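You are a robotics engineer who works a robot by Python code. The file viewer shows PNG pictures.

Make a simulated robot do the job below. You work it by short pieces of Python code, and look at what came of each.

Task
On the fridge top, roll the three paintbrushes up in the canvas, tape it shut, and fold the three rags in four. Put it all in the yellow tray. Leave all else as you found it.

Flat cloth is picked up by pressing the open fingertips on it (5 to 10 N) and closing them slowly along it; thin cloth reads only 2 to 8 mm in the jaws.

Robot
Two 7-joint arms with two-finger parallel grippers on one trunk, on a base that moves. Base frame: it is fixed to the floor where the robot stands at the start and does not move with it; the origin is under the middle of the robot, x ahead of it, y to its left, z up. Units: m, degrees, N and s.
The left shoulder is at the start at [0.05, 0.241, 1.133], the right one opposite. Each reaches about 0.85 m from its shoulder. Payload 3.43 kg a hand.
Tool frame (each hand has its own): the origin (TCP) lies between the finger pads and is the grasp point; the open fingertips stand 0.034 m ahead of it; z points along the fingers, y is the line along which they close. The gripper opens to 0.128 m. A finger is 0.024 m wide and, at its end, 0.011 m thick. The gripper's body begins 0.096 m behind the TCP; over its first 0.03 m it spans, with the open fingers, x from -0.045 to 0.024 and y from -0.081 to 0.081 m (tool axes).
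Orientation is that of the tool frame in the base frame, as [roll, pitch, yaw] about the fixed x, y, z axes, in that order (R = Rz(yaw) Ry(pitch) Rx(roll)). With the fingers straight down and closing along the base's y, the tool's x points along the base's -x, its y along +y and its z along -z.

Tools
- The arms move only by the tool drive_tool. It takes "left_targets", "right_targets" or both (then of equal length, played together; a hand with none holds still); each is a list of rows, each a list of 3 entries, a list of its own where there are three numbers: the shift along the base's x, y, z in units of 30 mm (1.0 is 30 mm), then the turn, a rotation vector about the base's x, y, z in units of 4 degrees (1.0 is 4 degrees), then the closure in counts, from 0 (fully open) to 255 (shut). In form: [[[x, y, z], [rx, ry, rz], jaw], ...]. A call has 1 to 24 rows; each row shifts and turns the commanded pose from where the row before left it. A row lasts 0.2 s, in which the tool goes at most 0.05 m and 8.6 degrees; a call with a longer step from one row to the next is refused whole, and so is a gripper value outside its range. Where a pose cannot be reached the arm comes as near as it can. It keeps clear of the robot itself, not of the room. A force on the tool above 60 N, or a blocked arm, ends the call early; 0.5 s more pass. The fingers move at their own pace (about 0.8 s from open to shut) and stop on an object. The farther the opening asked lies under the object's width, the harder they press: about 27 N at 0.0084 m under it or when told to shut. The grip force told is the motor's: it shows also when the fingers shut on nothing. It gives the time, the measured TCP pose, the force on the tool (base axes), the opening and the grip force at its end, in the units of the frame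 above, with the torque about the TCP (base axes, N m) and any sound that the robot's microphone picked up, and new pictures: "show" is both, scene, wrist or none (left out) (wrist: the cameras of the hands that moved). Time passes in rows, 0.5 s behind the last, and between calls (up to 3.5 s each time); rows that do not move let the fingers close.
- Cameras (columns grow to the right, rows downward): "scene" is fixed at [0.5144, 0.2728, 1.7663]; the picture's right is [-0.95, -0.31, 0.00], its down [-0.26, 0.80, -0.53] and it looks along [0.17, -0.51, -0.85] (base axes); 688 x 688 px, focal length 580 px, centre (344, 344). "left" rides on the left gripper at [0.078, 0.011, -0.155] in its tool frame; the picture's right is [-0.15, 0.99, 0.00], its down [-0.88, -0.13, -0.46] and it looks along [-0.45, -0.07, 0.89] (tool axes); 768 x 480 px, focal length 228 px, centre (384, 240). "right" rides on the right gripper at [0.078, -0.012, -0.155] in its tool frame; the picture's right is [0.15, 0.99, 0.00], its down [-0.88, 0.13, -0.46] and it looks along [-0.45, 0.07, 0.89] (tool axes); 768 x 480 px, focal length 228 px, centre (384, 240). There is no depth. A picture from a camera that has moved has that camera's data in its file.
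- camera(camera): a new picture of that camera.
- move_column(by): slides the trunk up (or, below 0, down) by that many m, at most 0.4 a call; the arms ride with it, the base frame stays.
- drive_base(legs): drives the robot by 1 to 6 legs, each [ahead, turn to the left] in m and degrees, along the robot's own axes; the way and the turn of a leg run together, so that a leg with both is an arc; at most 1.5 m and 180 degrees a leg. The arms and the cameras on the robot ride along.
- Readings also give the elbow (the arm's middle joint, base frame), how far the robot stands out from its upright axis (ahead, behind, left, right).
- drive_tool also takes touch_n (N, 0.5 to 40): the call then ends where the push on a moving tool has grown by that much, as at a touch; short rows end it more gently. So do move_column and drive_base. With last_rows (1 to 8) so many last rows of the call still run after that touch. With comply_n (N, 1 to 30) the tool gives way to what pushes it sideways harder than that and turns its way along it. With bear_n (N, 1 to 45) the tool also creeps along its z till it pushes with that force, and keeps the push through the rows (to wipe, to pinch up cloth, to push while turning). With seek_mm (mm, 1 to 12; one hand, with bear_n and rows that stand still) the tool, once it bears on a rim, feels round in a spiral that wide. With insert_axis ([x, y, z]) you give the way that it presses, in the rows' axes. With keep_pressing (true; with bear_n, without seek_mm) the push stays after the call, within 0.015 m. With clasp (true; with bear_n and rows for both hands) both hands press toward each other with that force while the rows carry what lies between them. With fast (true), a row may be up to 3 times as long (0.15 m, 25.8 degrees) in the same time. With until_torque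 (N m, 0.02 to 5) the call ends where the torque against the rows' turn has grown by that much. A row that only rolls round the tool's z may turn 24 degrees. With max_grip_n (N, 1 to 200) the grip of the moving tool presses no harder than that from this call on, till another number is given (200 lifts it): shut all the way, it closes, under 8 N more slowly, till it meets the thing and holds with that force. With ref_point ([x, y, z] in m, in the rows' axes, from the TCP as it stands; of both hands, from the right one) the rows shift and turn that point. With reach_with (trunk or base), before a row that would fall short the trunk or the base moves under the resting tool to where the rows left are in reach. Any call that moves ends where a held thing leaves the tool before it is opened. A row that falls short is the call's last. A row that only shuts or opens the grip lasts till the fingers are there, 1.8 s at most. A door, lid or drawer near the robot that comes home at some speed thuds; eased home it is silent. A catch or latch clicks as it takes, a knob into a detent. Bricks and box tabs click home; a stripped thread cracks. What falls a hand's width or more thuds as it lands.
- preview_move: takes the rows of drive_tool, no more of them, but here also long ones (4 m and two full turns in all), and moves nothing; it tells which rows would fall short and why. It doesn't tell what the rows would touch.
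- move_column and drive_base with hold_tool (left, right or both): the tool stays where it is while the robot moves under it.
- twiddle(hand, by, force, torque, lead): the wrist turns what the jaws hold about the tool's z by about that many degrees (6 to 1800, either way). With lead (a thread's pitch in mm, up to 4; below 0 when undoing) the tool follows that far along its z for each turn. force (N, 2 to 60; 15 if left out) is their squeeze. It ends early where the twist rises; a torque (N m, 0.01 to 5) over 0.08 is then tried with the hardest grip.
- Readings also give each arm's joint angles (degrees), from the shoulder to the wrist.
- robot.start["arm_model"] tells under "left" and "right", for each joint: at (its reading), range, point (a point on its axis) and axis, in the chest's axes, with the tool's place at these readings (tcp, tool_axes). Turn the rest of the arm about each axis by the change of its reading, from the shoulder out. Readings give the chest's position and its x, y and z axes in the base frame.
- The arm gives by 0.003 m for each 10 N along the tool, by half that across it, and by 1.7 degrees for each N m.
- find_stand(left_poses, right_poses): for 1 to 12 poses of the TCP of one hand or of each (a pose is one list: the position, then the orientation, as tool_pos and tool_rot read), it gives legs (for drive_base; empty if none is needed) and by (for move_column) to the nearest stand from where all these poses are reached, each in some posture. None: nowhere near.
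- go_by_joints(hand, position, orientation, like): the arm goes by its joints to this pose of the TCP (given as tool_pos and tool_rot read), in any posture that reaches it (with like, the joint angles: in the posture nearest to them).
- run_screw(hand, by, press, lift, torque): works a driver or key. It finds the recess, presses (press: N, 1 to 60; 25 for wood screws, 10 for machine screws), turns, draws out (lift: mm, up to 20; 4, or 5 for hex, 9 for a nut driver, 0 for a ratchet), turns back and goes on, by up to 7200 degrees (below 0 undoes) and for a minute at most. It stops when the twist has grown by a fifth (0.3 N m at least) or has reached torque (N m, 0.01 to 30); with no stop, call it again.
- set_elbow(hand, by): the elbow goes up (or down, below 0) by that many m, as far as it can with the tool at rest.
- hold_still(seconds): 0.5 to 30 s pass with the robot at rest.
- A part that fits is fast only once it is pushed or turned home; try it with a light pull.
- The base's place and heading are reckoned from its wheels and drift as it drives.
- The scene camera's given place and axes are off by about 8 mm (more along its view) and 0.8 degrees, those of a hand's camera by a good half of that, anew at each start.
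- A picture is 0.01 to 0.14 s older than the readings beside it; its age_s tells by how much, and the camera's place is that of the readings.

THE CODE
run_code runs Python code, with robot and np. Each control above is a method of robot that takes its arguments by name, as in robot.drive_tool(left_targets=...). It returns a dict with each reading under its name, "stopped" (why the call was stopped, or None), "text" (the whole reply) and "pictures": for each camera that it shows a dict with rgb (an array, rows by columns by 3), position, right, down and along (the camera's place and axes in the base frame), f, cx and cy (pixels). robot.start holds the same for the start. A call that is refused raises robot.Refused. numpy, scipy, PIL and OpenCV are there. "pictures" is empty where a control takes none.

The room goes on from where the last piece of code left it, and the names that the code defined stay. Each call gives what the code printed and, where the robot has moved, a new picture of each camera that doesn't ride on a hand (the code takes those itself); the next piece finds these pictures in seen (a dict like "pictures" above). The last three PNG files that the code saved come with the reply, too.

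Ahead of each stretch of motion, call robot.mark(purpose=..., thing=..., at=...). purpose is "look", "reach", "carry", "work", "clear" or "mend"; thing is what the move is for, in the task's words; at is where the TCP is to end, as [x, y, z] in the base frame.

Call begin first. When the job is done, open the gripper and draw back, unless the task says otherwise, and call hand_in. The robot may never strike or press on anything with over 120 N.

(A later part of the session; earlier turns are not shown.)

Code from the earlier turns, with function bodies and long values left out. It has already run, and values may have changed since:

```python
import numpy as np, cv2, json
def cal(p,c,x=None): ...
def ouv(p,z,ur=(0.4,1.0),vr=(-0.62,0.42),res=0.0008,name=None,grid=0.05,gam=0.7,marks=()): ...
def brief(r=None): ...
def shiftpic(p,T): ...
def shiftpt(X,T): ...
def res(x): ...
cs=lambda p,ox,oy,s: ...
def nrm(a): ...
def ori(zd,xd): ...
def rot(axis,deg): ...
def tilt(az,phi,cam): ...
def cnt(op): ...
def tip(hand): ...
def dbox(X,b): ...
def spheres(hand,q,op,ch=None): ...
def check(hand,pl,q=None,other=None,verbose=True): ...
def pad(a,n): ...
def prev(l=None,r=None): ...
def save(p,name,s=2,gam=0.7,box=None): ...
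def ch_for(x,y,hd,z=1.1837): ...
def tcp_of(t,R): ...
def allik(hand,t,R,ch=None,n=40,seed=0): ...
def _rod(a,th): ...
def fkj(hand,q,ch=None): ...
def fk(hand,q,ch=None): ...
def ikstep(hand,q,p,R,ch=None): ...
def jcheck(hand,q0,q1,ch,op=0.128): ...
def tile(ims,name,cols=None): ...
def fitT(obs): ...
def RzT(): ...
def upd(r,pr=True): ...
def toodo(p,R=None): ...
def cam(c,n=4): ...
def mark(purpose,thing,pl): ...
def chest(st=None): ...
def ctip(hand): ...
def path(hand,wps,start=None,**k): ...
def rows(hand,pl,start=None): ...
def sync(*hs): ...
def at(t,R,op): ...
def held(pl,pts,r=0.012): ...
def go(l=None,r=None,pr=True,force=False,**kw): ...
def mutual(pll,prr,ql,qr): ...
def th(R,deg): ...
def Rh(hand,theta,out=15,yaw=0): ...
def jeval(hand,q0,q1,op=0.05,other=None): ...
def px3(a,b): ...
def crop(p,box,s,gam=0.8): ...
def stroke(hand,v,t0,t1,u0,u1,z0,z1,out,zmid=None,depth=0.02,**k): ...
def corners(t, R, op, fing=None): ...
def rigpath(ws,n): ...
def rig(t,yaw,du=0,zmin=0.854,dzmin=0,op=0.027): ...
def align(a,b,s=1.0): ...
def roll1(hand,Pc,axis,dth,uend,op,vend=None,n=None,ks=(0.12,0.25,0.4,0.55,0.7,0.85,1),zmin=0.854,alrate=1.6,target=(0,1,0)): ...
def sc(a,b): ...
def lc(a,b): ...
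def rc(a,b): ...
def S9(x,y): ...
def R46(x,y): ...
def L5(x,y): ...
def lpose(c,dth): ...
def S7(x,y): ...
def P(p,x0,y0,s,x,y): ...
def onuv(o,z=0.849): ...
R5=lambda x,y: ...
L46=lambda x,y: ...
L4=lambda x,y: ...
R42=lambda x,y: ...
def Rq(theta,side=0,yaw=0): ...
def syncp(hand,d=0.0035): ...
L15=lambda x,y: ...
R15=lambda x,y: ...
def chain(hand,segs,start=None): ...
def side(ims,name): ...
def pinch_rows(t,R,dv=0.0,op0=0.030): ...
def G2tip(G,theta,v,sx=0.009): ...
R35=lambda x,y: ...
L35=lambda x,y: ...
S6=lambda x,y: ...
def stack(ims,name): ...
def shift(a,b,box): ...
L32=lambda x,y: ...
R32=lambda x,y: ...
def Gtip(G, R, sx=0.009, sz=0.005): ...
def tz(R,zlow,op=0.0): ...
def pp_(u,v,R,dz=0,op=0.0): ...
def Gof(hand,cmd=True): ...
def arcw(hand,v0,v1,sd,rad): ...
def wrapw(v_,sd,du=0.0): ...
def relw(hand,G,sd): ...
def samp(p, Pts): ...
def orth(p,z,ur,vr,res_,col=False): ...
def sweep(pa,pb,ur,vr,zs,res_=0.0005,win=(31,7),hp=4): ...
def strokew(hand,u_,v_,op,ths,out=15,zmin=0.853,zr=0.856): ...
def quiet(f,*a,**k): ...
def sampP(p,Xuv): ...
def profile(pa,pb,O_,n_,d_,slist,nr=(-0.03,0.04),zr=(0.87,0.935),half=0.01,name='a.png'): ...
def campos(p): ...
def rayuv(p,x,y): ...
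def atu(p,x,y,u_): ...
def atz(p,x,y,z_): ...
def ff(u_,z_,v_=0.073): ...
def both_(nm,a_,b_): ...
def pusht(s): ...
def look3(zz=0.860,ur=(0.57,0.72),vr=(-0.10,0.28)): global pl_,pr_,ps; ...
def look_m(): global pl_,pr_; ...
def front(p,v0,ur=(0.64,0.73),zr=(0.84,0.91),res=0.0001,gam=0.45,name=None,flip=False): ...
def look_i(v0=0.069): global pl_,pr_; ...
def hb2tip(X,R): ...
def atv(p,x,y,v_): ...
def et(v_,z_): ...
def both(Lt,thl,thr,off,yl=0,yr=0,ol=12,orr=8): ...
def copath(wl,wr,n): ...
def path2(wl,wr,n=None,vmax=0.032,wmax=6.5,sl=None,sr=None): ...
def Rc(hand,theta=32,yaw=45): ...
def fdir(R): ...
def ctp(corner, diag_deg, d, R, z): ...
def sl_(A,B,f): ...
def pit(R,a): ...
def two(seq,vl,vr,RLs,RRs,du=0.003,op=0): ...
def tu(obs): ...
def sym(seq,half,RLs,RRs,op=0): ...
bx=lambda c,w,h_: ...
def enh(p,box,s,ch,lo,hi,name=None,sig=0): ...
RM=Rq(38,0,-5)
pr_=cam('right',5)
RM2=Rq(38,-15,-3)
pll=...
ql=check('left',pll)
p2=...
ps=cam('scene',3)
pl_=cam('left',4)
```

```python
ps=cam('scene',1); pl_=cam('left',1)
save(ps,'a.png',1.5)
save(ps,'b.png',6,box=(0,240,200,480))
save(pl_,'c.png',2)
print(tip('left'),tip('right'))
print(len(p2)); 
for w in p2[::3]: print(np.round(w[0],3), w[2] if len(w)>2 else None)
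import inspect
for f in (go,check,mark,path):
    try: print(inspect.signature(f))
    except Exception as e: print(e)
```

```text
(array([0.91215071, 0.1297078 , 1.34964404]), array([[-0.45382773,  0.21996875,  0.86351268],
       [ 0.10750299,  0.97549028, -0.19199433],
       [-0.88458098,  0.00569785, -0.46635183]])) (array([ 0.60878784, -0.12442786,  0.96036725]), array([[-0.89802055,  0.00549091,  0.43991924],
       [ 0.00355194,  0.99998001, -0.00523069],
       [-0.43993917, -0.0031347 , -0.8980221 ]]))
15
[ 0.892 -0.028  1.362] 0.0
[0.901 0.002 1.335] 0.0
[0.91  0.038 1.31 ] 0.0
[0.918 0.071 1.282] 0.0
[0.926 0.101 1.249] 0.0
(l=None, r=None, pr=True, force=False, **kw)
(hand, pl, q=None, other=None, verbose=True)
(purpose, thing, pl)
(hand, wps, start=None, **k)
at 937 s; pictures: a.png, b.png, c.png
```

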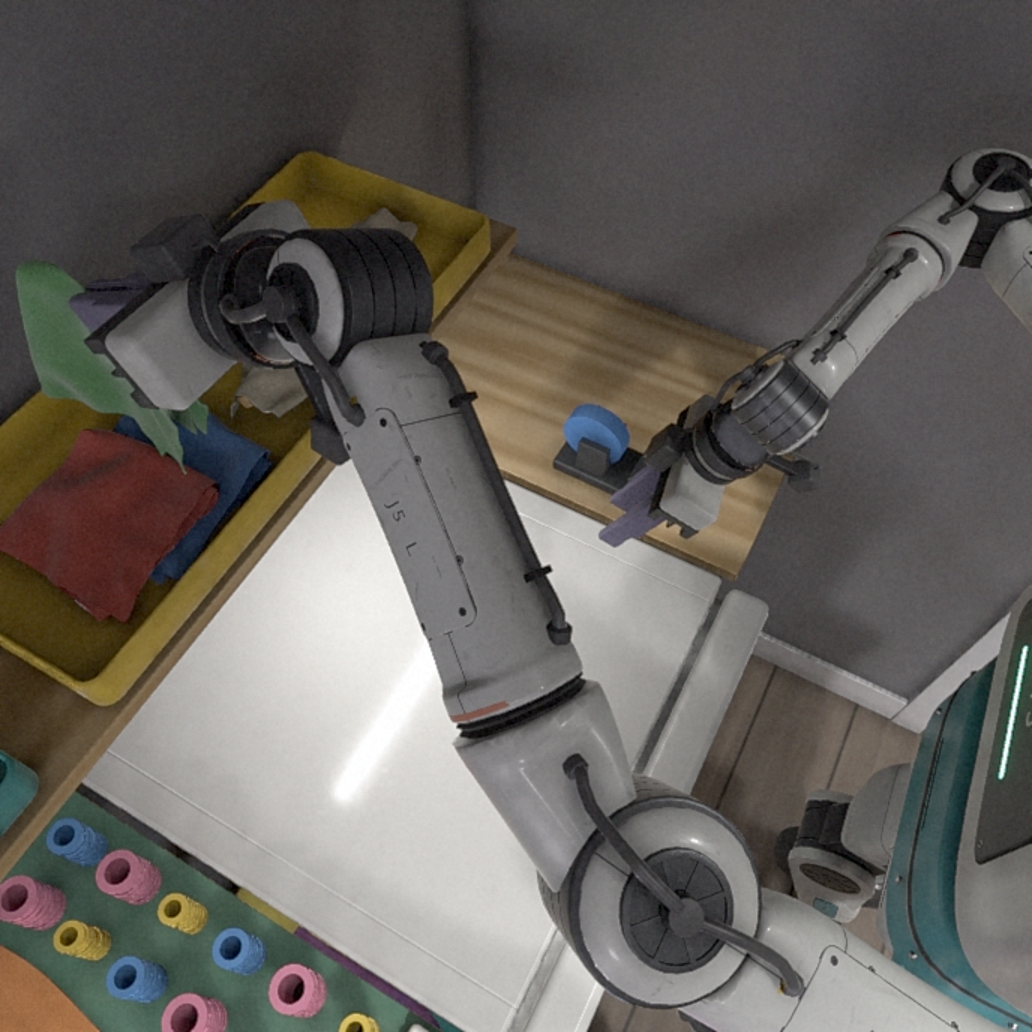

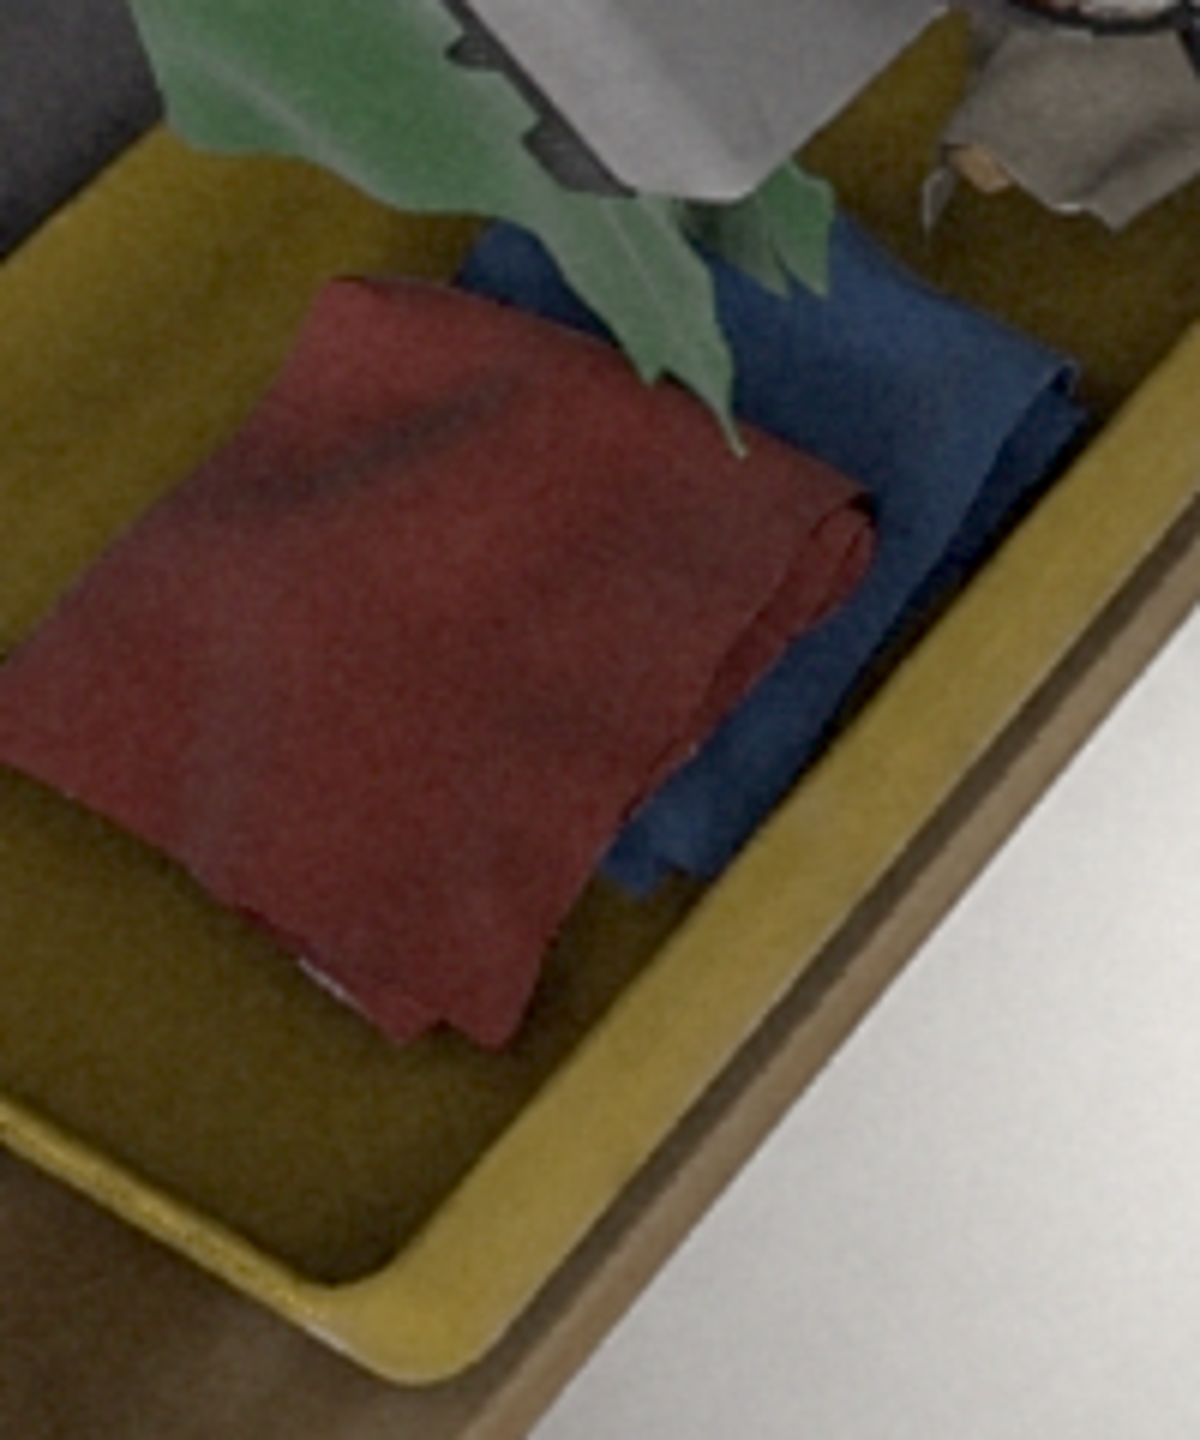

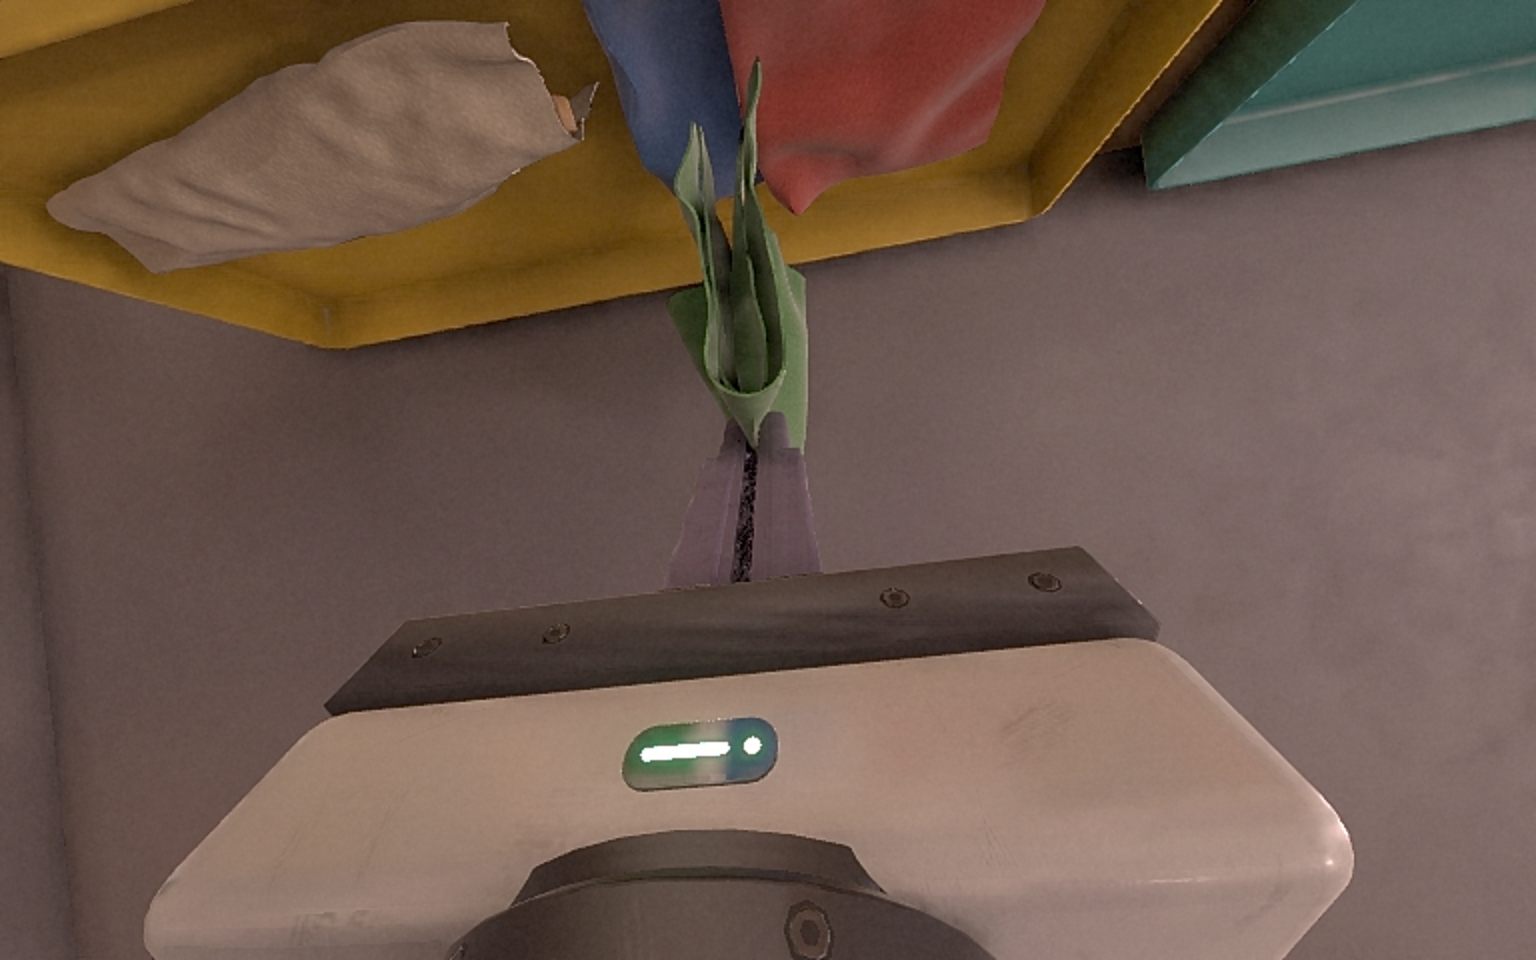

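```python
mark('carry','green rag',p2)
r=go(l=p2[:9])
ps=cam('scene',1); pl_=cam('left',1)
save(ps,'a.png',5,box=(0,180,220,480))
save(pl_,'c.png',2)
print(tip('left')[0])
```

```text
left tip [0.9166 0.2295 1.2722] z [ 0.8   0.08 -0.59] x [-0.59  0.01 -0.8 ] open 0.0032 g 26.9 F [-1.4  1.1 -0.5] elb [0.45 0.32 1.32] q [106, 10, -77, 39, 59, -67, 29]
right tip [ 0.6087 -0.1245  0.9605] z [ 0.43  0.08 -0.9 ] x [-0.88 -0.16 -0.44] open 0.0364 g 0.1 F [-2.2 -2.4  2.2] elb [ 0.41 -0.43  1.24] q [94, 50, -99, 124, 64, -75, 72]
t 939.8 chest [ 0.1192 -0.0016  1.2238]
  > left joints allow a turn about the tool's z of: [200.0, -150.0]
  > stops so far: 1
[0.91655002 0.22947084 1.27217602]
at 940 s; pictures: scene, a.png, c.png
```

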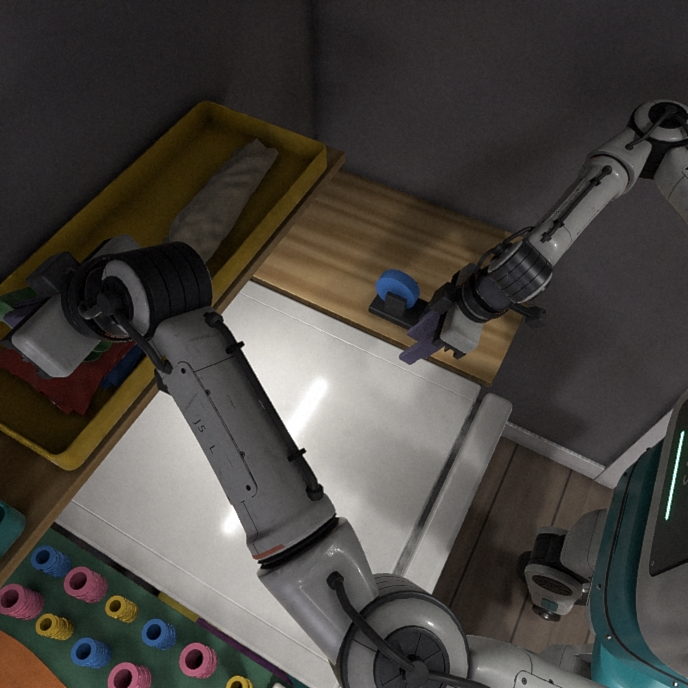

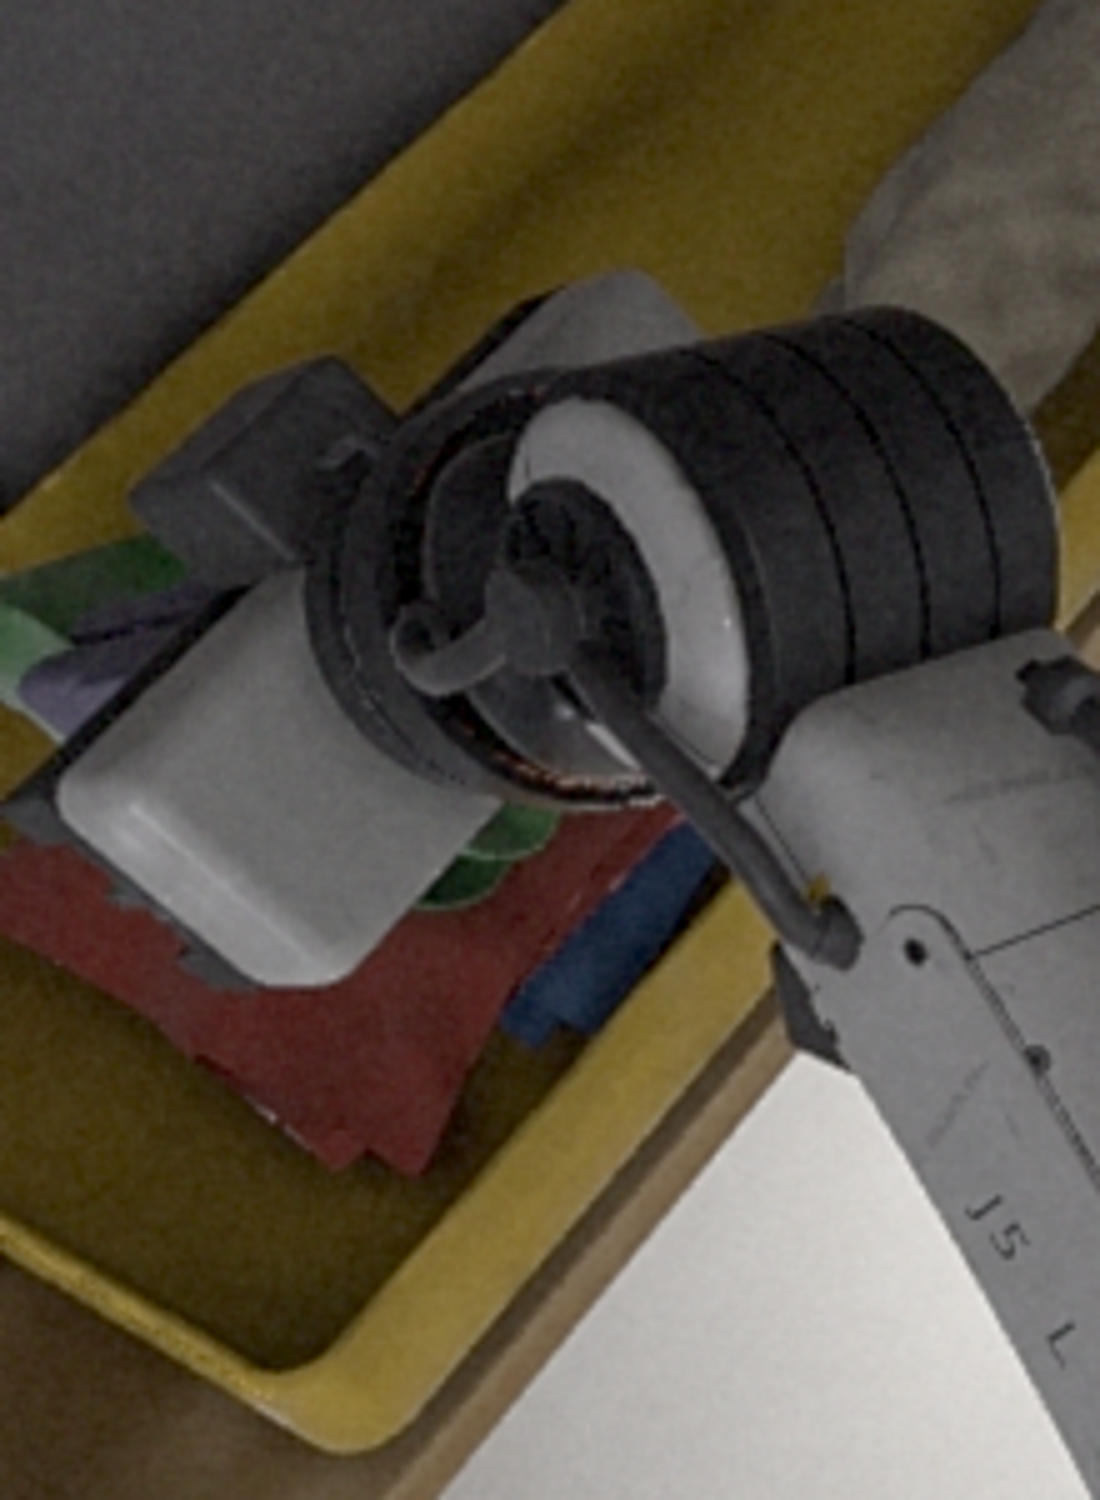

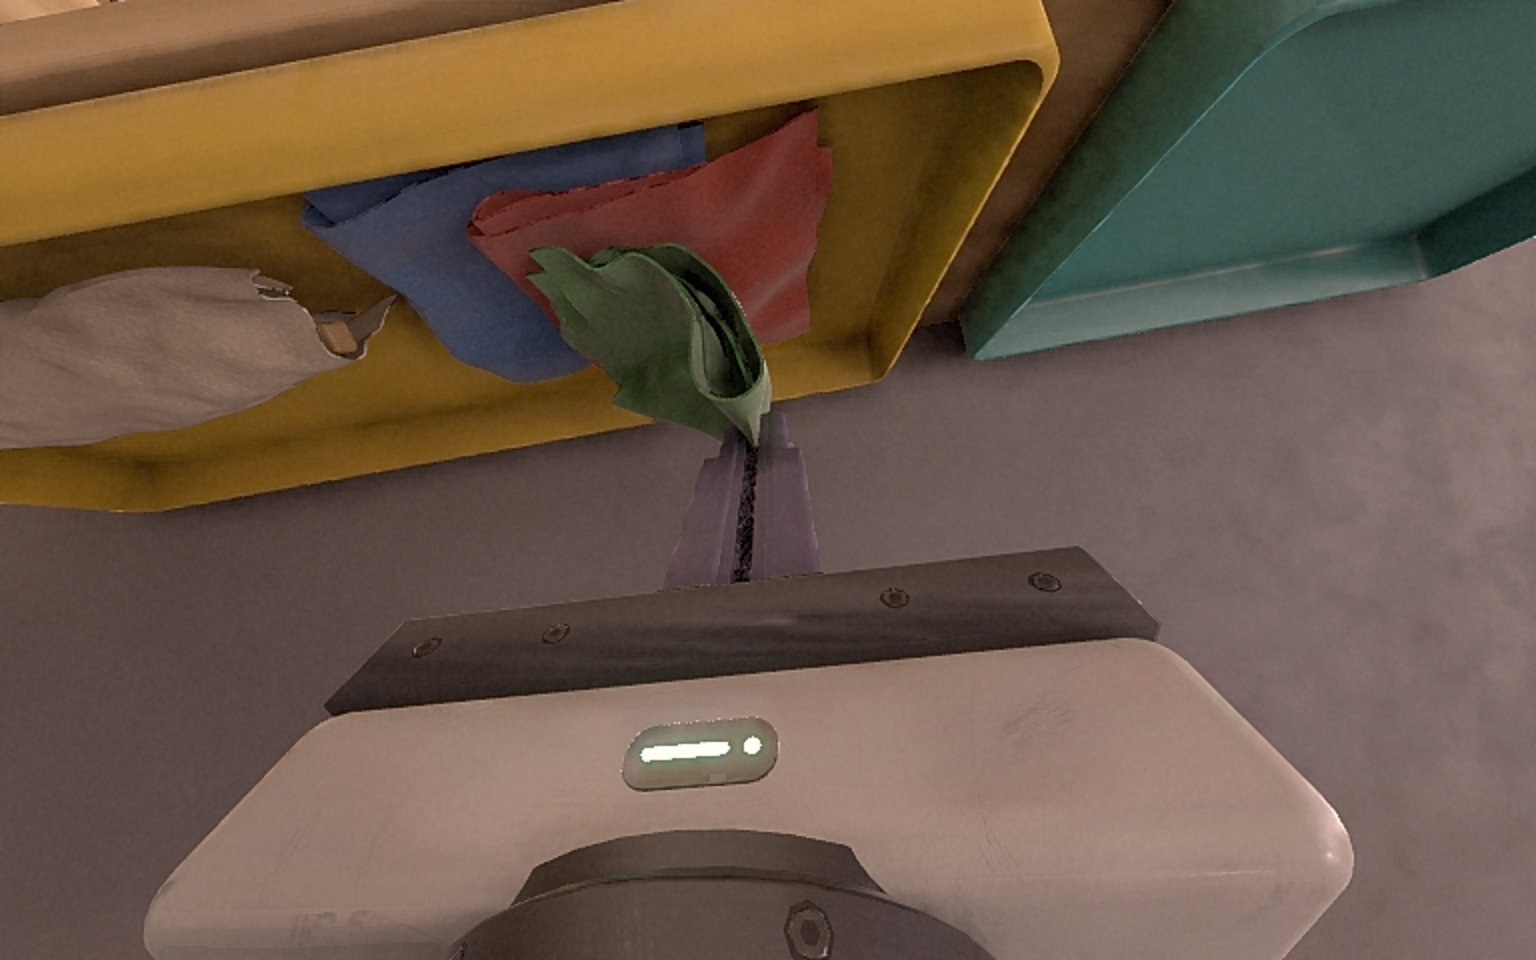

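```python
save(pl_,'c.png',8,box=(235,100,425,240))
for nm,px in dict(c1=(265,126),c2=(265,139),far=(306,200),mid=(311,192)).items():
    print(nm,[np.round(atz(pl_,px,z),3) for z in (1.20,1.215)])
```

```text
Traceback (most recent call last):
  File "code387", line 4, in <module>
    print(nm,[np.round(atz(pl_,px,z),3) for z in (1.20,1.215)])
                       ~~~^^^^^^^^^^
TypeError: atz() missing 1 required positional argument: 'z_'
at 940 s; pictures: c.png
```

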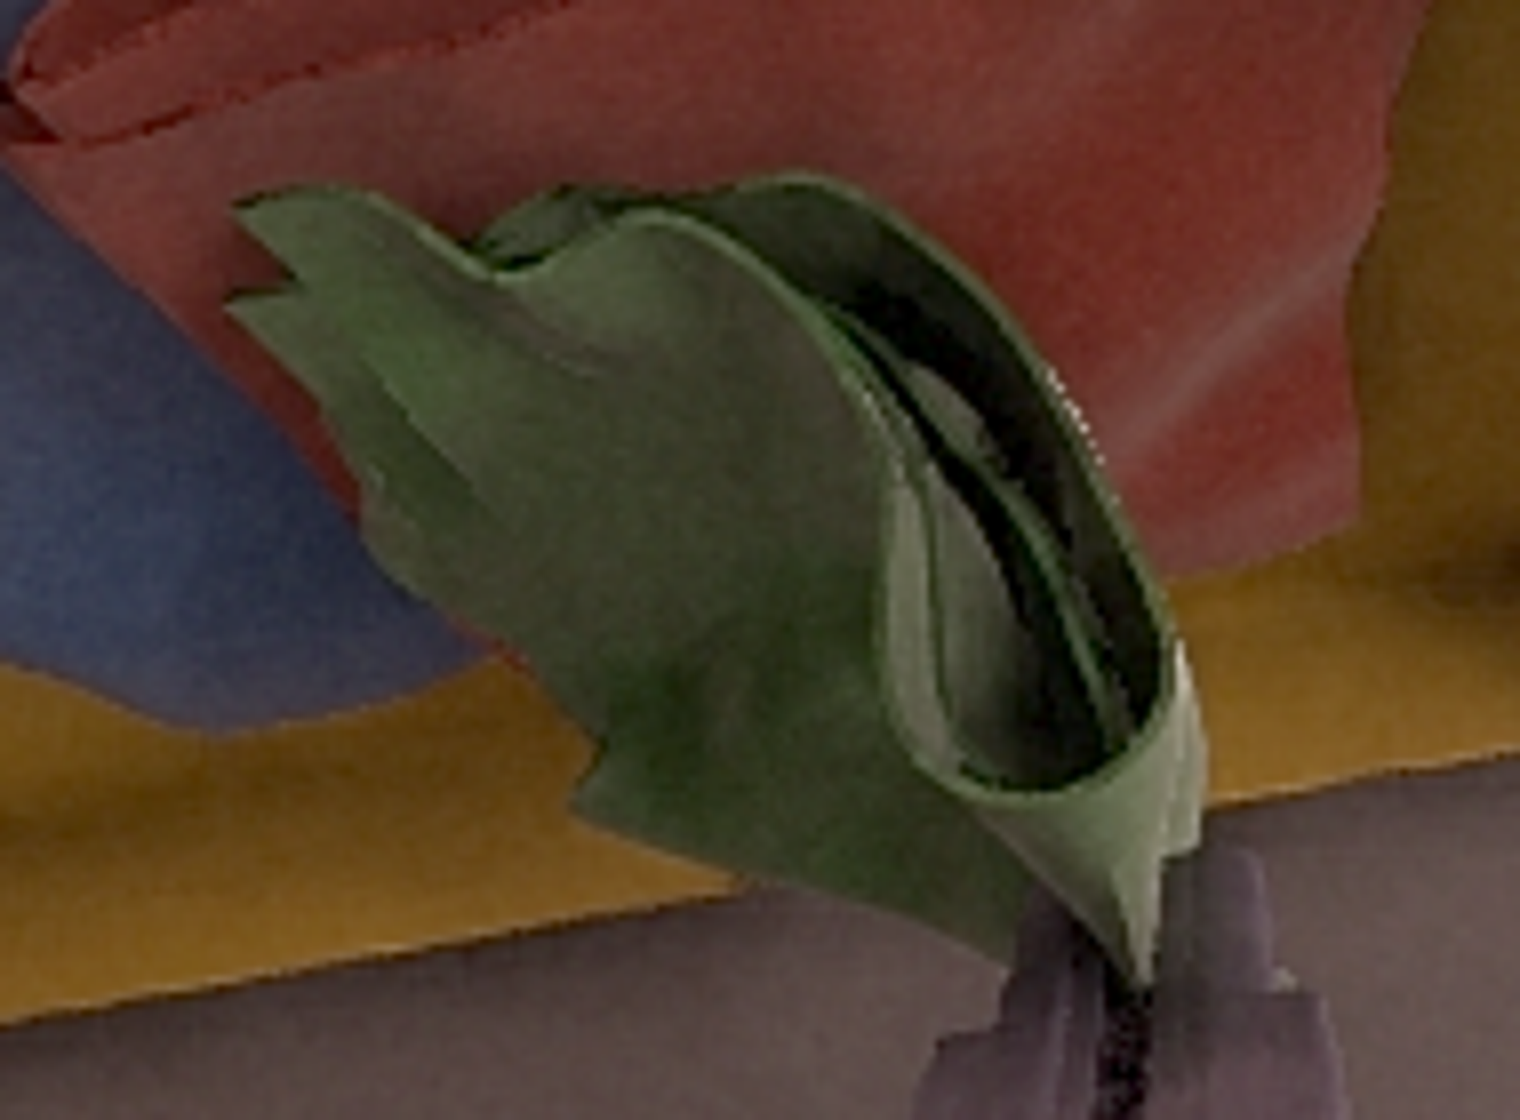

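```python
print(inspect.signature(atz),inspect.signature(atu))
for nm,px in dict(c1=(264,126),c2=(263.5,138),far=(306.5,200),mid=(311,192)).items():
    print(nm,[np.round(atz(pl_,px[0],px[1],z),3) for z in (1.20,1.215,1.23)])
```

```text
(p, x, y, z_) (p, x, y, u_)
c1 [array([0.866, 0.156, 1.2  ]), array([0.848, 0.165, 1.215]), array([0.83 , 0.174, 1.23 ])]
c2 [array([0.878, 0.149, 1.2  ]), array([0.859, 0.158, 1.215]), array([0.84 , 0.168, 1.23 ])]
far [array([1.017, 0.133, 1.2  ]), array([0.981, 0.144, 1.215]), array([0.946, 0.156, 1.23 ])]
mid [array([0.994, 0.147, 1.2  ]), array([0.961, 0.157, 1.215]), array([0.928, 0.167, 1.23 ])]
at 940 s; pictures: none, as the robot has not moved
```

```python
r=go(l=p2[9:])
ps=cam('scene',1); pl_=cam('left',1)
save(ps,'a.png',5,box=(0,220,220,500))
save(pl_,'c.png',5,box=(150,40,520,280))
print(tip('left')[0])
```

```text
left tip [0.9181 0.2857 1.2143] z [ 0.75  0.2  -0.63] x [-0.64  0.   -0.77] open 0.0032 g 27.4 F [-1.7  0.6  0.1] elb [0.45 0.33 1.29] q [102, 13, -79, 41, 55, -68, 32]
right tip [ 0.6088 -0.1244  0.9605] z [ 0.43  0.08 -0.9 ] x [-0.88 -0.16 -0.44] open 0.0364 g 0.0 F [-1.6 -1.7  1. ] elb [ 0.41 -0.43  1.24] q [94, 50, -99, 124, 64, -75, 72]
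t 941.4 chest [ 0.1193 -0.0014  1.2238]
  > left joints allow a turn about the tool's z of: [200.0, -150.0]
  > stops so far: 1
[0.91812661 0.28568261 1.21427524]
at 941 s; pictures: scene, a.png, c.png
```

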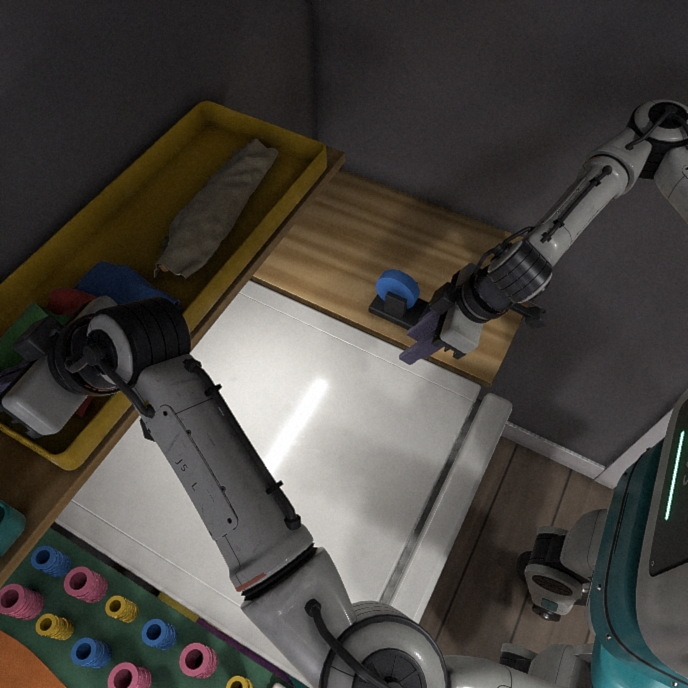

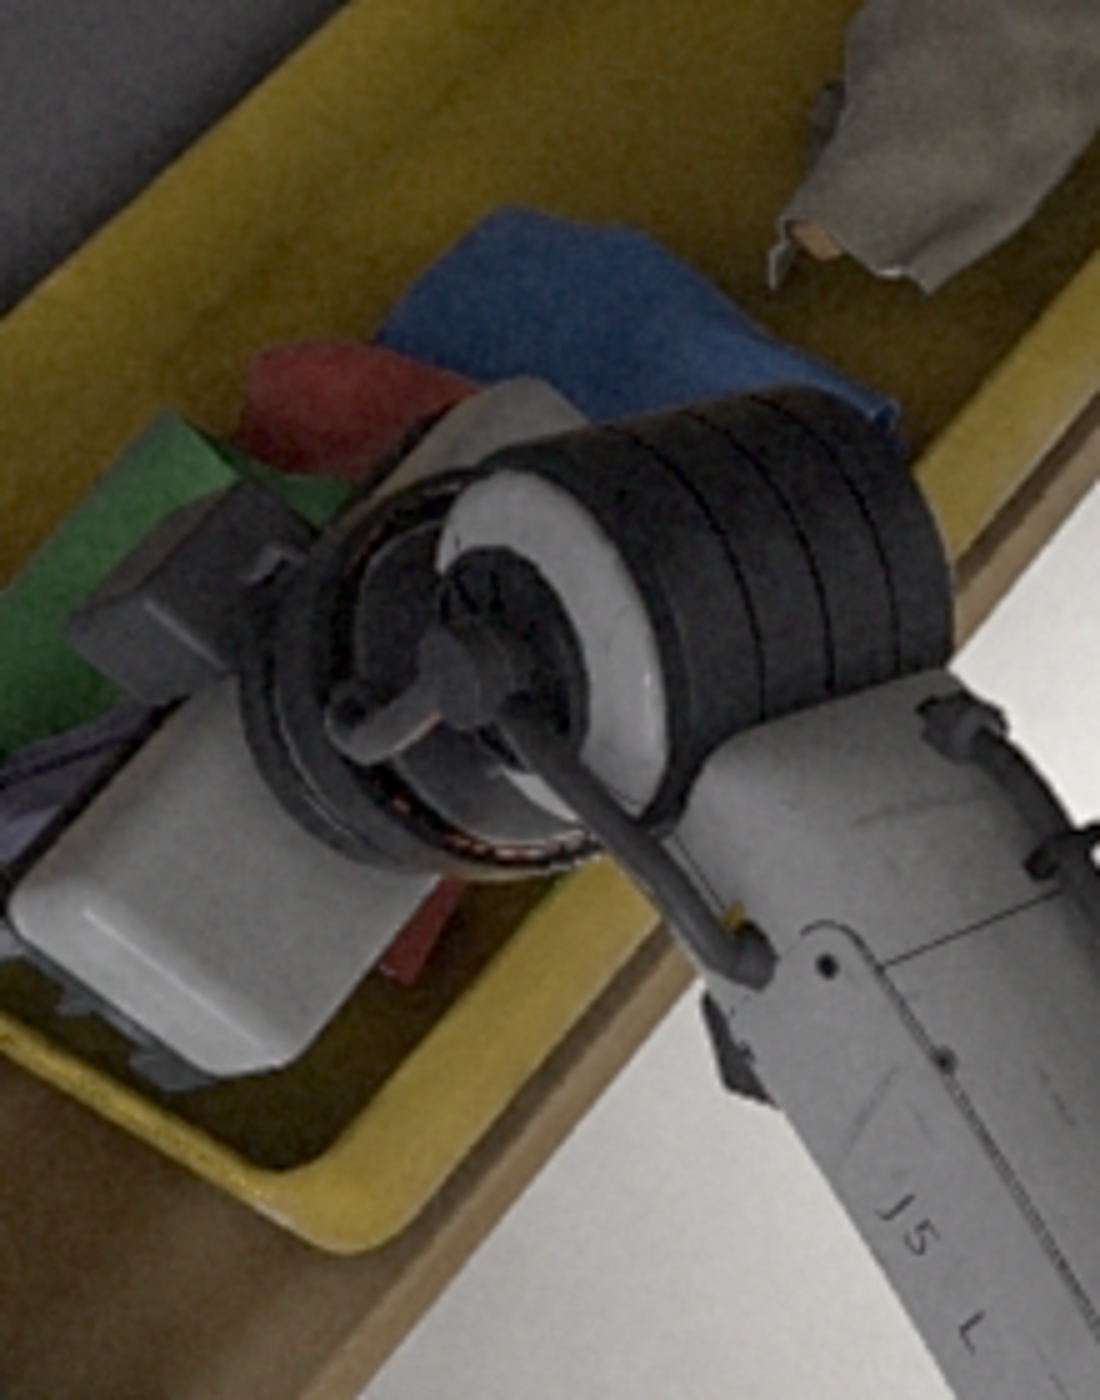

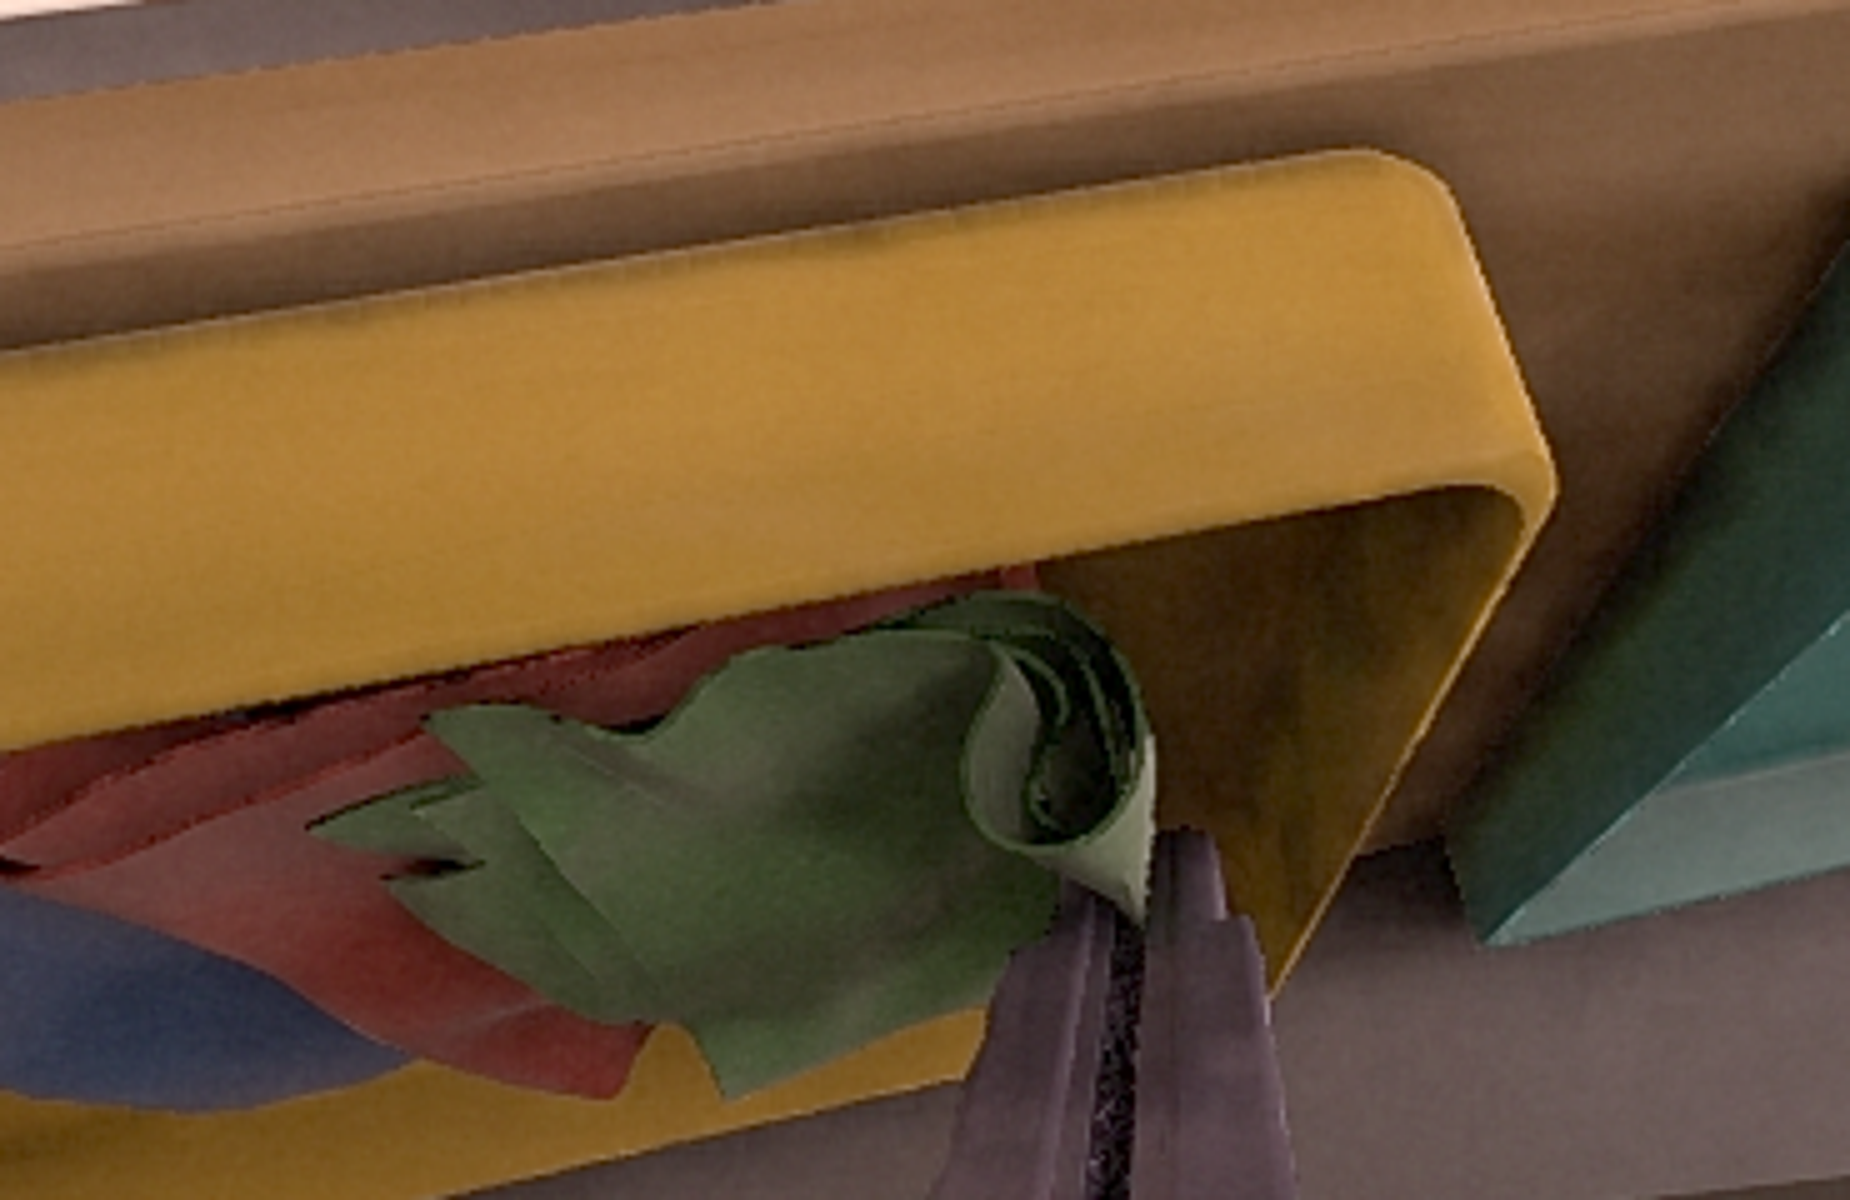

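```python
def pxc(x,y): return (150+x/5,40+y/5)
for nm,px in dict(top1=(425,718),top2=(405,805),low1=(305,827),low2=(385,878),far=(727,1098),red=(615,1098),loopbot=(1000,590),loopL=(1150,740),looptop=(1040,845),rimL=(1400,790),floorL=(1260,700)).items():
    x,y=pxc(*px)
    print(nm,[np.round(atz(pl_,x,y,z),3) for z in (1.185,1.20,1.215)])
print(pl_['position'])
save(pl_,'c.png',2)
```

```text
top1 [array([0.867, 0.189, 1.185]), array([0.844, 0.201, 1.2  ]), array([0.821, 0.212, 1.215])]
top2 [array([0.888, 0.175, 1.185]), array([0.862, 0.188, 1.2  ]), array([0.835, 0.202, 1.215])]
low1 [array([0.889, 0.16 , 1.185]), array([0.862, 0.176, 1.2  ]), array([0.836, 0.192, 1.215])]
low2 [array([0.911, 0.158, 1.185]), array([0.881, 0.175, 1.2  ]), array([0.851, 0.191, 1.215])]
far [array([1.13 , 0.147, 1.185]), array([1.065, 0.165, 1.2  ]), array([1.   , 0.183, 1.215])]
red [array([1.094, 0.122, 1.185]), array([1.035, 0.144, 1.2  ]), array([0.976, 0.166, 1.215])]
loopbot [array([0.862, 0.269, 1.185]), array([0.84 , 0.268, 1.2  ]), array([0.817, 0.267, 1.215])]
loopL [array([0.917, 0.293, 1.185]), array([0.886, 0.288, 1.2  ]), array([0.855, 0.283, 1.215])]
looptop [array([0.957, 0.269, 1.185]), array([0.92 , 0.268, 1.2  ]), array([0.883, 0.267, 1.215])]
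rimL [array([0.971, 0.357, 1.185]), array([0.931, 0.342, 1.2  ]), array([0.892, 0.327, 1.215])]
floorL [array([0.91 , 0.313, 1.185]), array([0.88 , 0.305, 1.2  ]), array([0.85 , 0.297, 1.215])]
[0.75606609 0.1257907  1.28002531]
at 941 s; pictures: c.png
```

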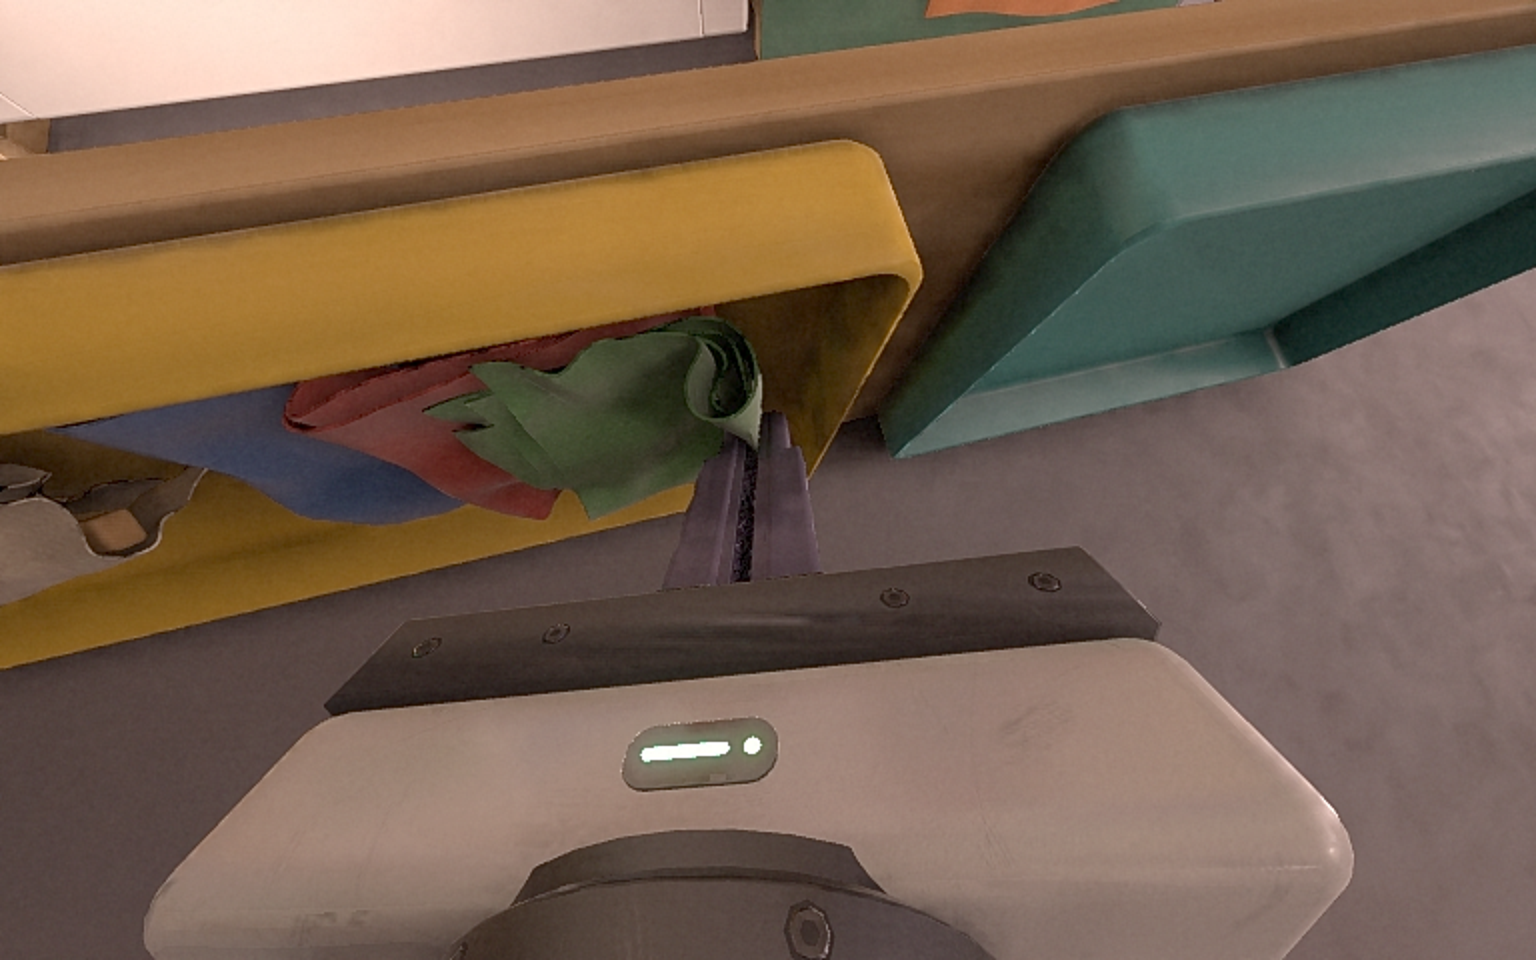

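```python
t0,R0=ctip('left')[:2]
print(t0)
pa=[at(t0,R0,o_) for o_ in (0.012,0.016,0.020,0.022)]
pb=path('left',[(t0+np.array([-0.004,0.0,0.02]),Rq(52,10,0),0.024),(t0+np.array([-0.02,-0.008,0.055]),Rq(56,5,0),0.024)],start=(t0,R0,0.022),vmax=0.012)
pr_=pa+pb
print(len(pr_)); check('left',pr_)
mark('clear','green rag',pr_)
r=go(l=pr_)
ps=cam('scene',1); pl_=cam('left',1)
save(ps,'a.png',5,box=(0,220,220,500))
save(pl_,'c.png',5,box=(170,40,540,280))
```

```text
[0.918 0.286 1.215]
11
left 11 rows err 0.0002 q_end [104, 23, -75, 56, 57, -68, 34] elb [0.43 0.38 1.3 ] wrist [0.68 0.25 1.42]
   near: {'traywall': (0.046, 'fing', 1)}
left tip [0.898  0.2774 1.2699] z [ 0.83  0.08 -0.56] x [-0.56  0.01 -0.83] open 0.0241 g 0.0 F [-1.7  1.9 -1.3] elb [0.43 0.38 1.3 ] q [104, 23, -77, 56, 58, -67, 34]
right tip [ 0.6088 -0.1245  0.9604] z [ 0.43  0.08 -0.9 ] x [-0.88 -0.16 -0.44] open 0.0364 g 0.1 F [-2.3 -1.7  0.7] elb [ 0.41 -0.43  1.24] q [94, 50, -99, 124, 64, -75, 72]
t 944.7 chest [ 0.1193 -0.0016  1.2244]
  > left joints allow a turn about the tool's z of: [210.0, -180.0]
  > stops so far: 1
at 945 s; pictures: scene, a.png, c.png
```

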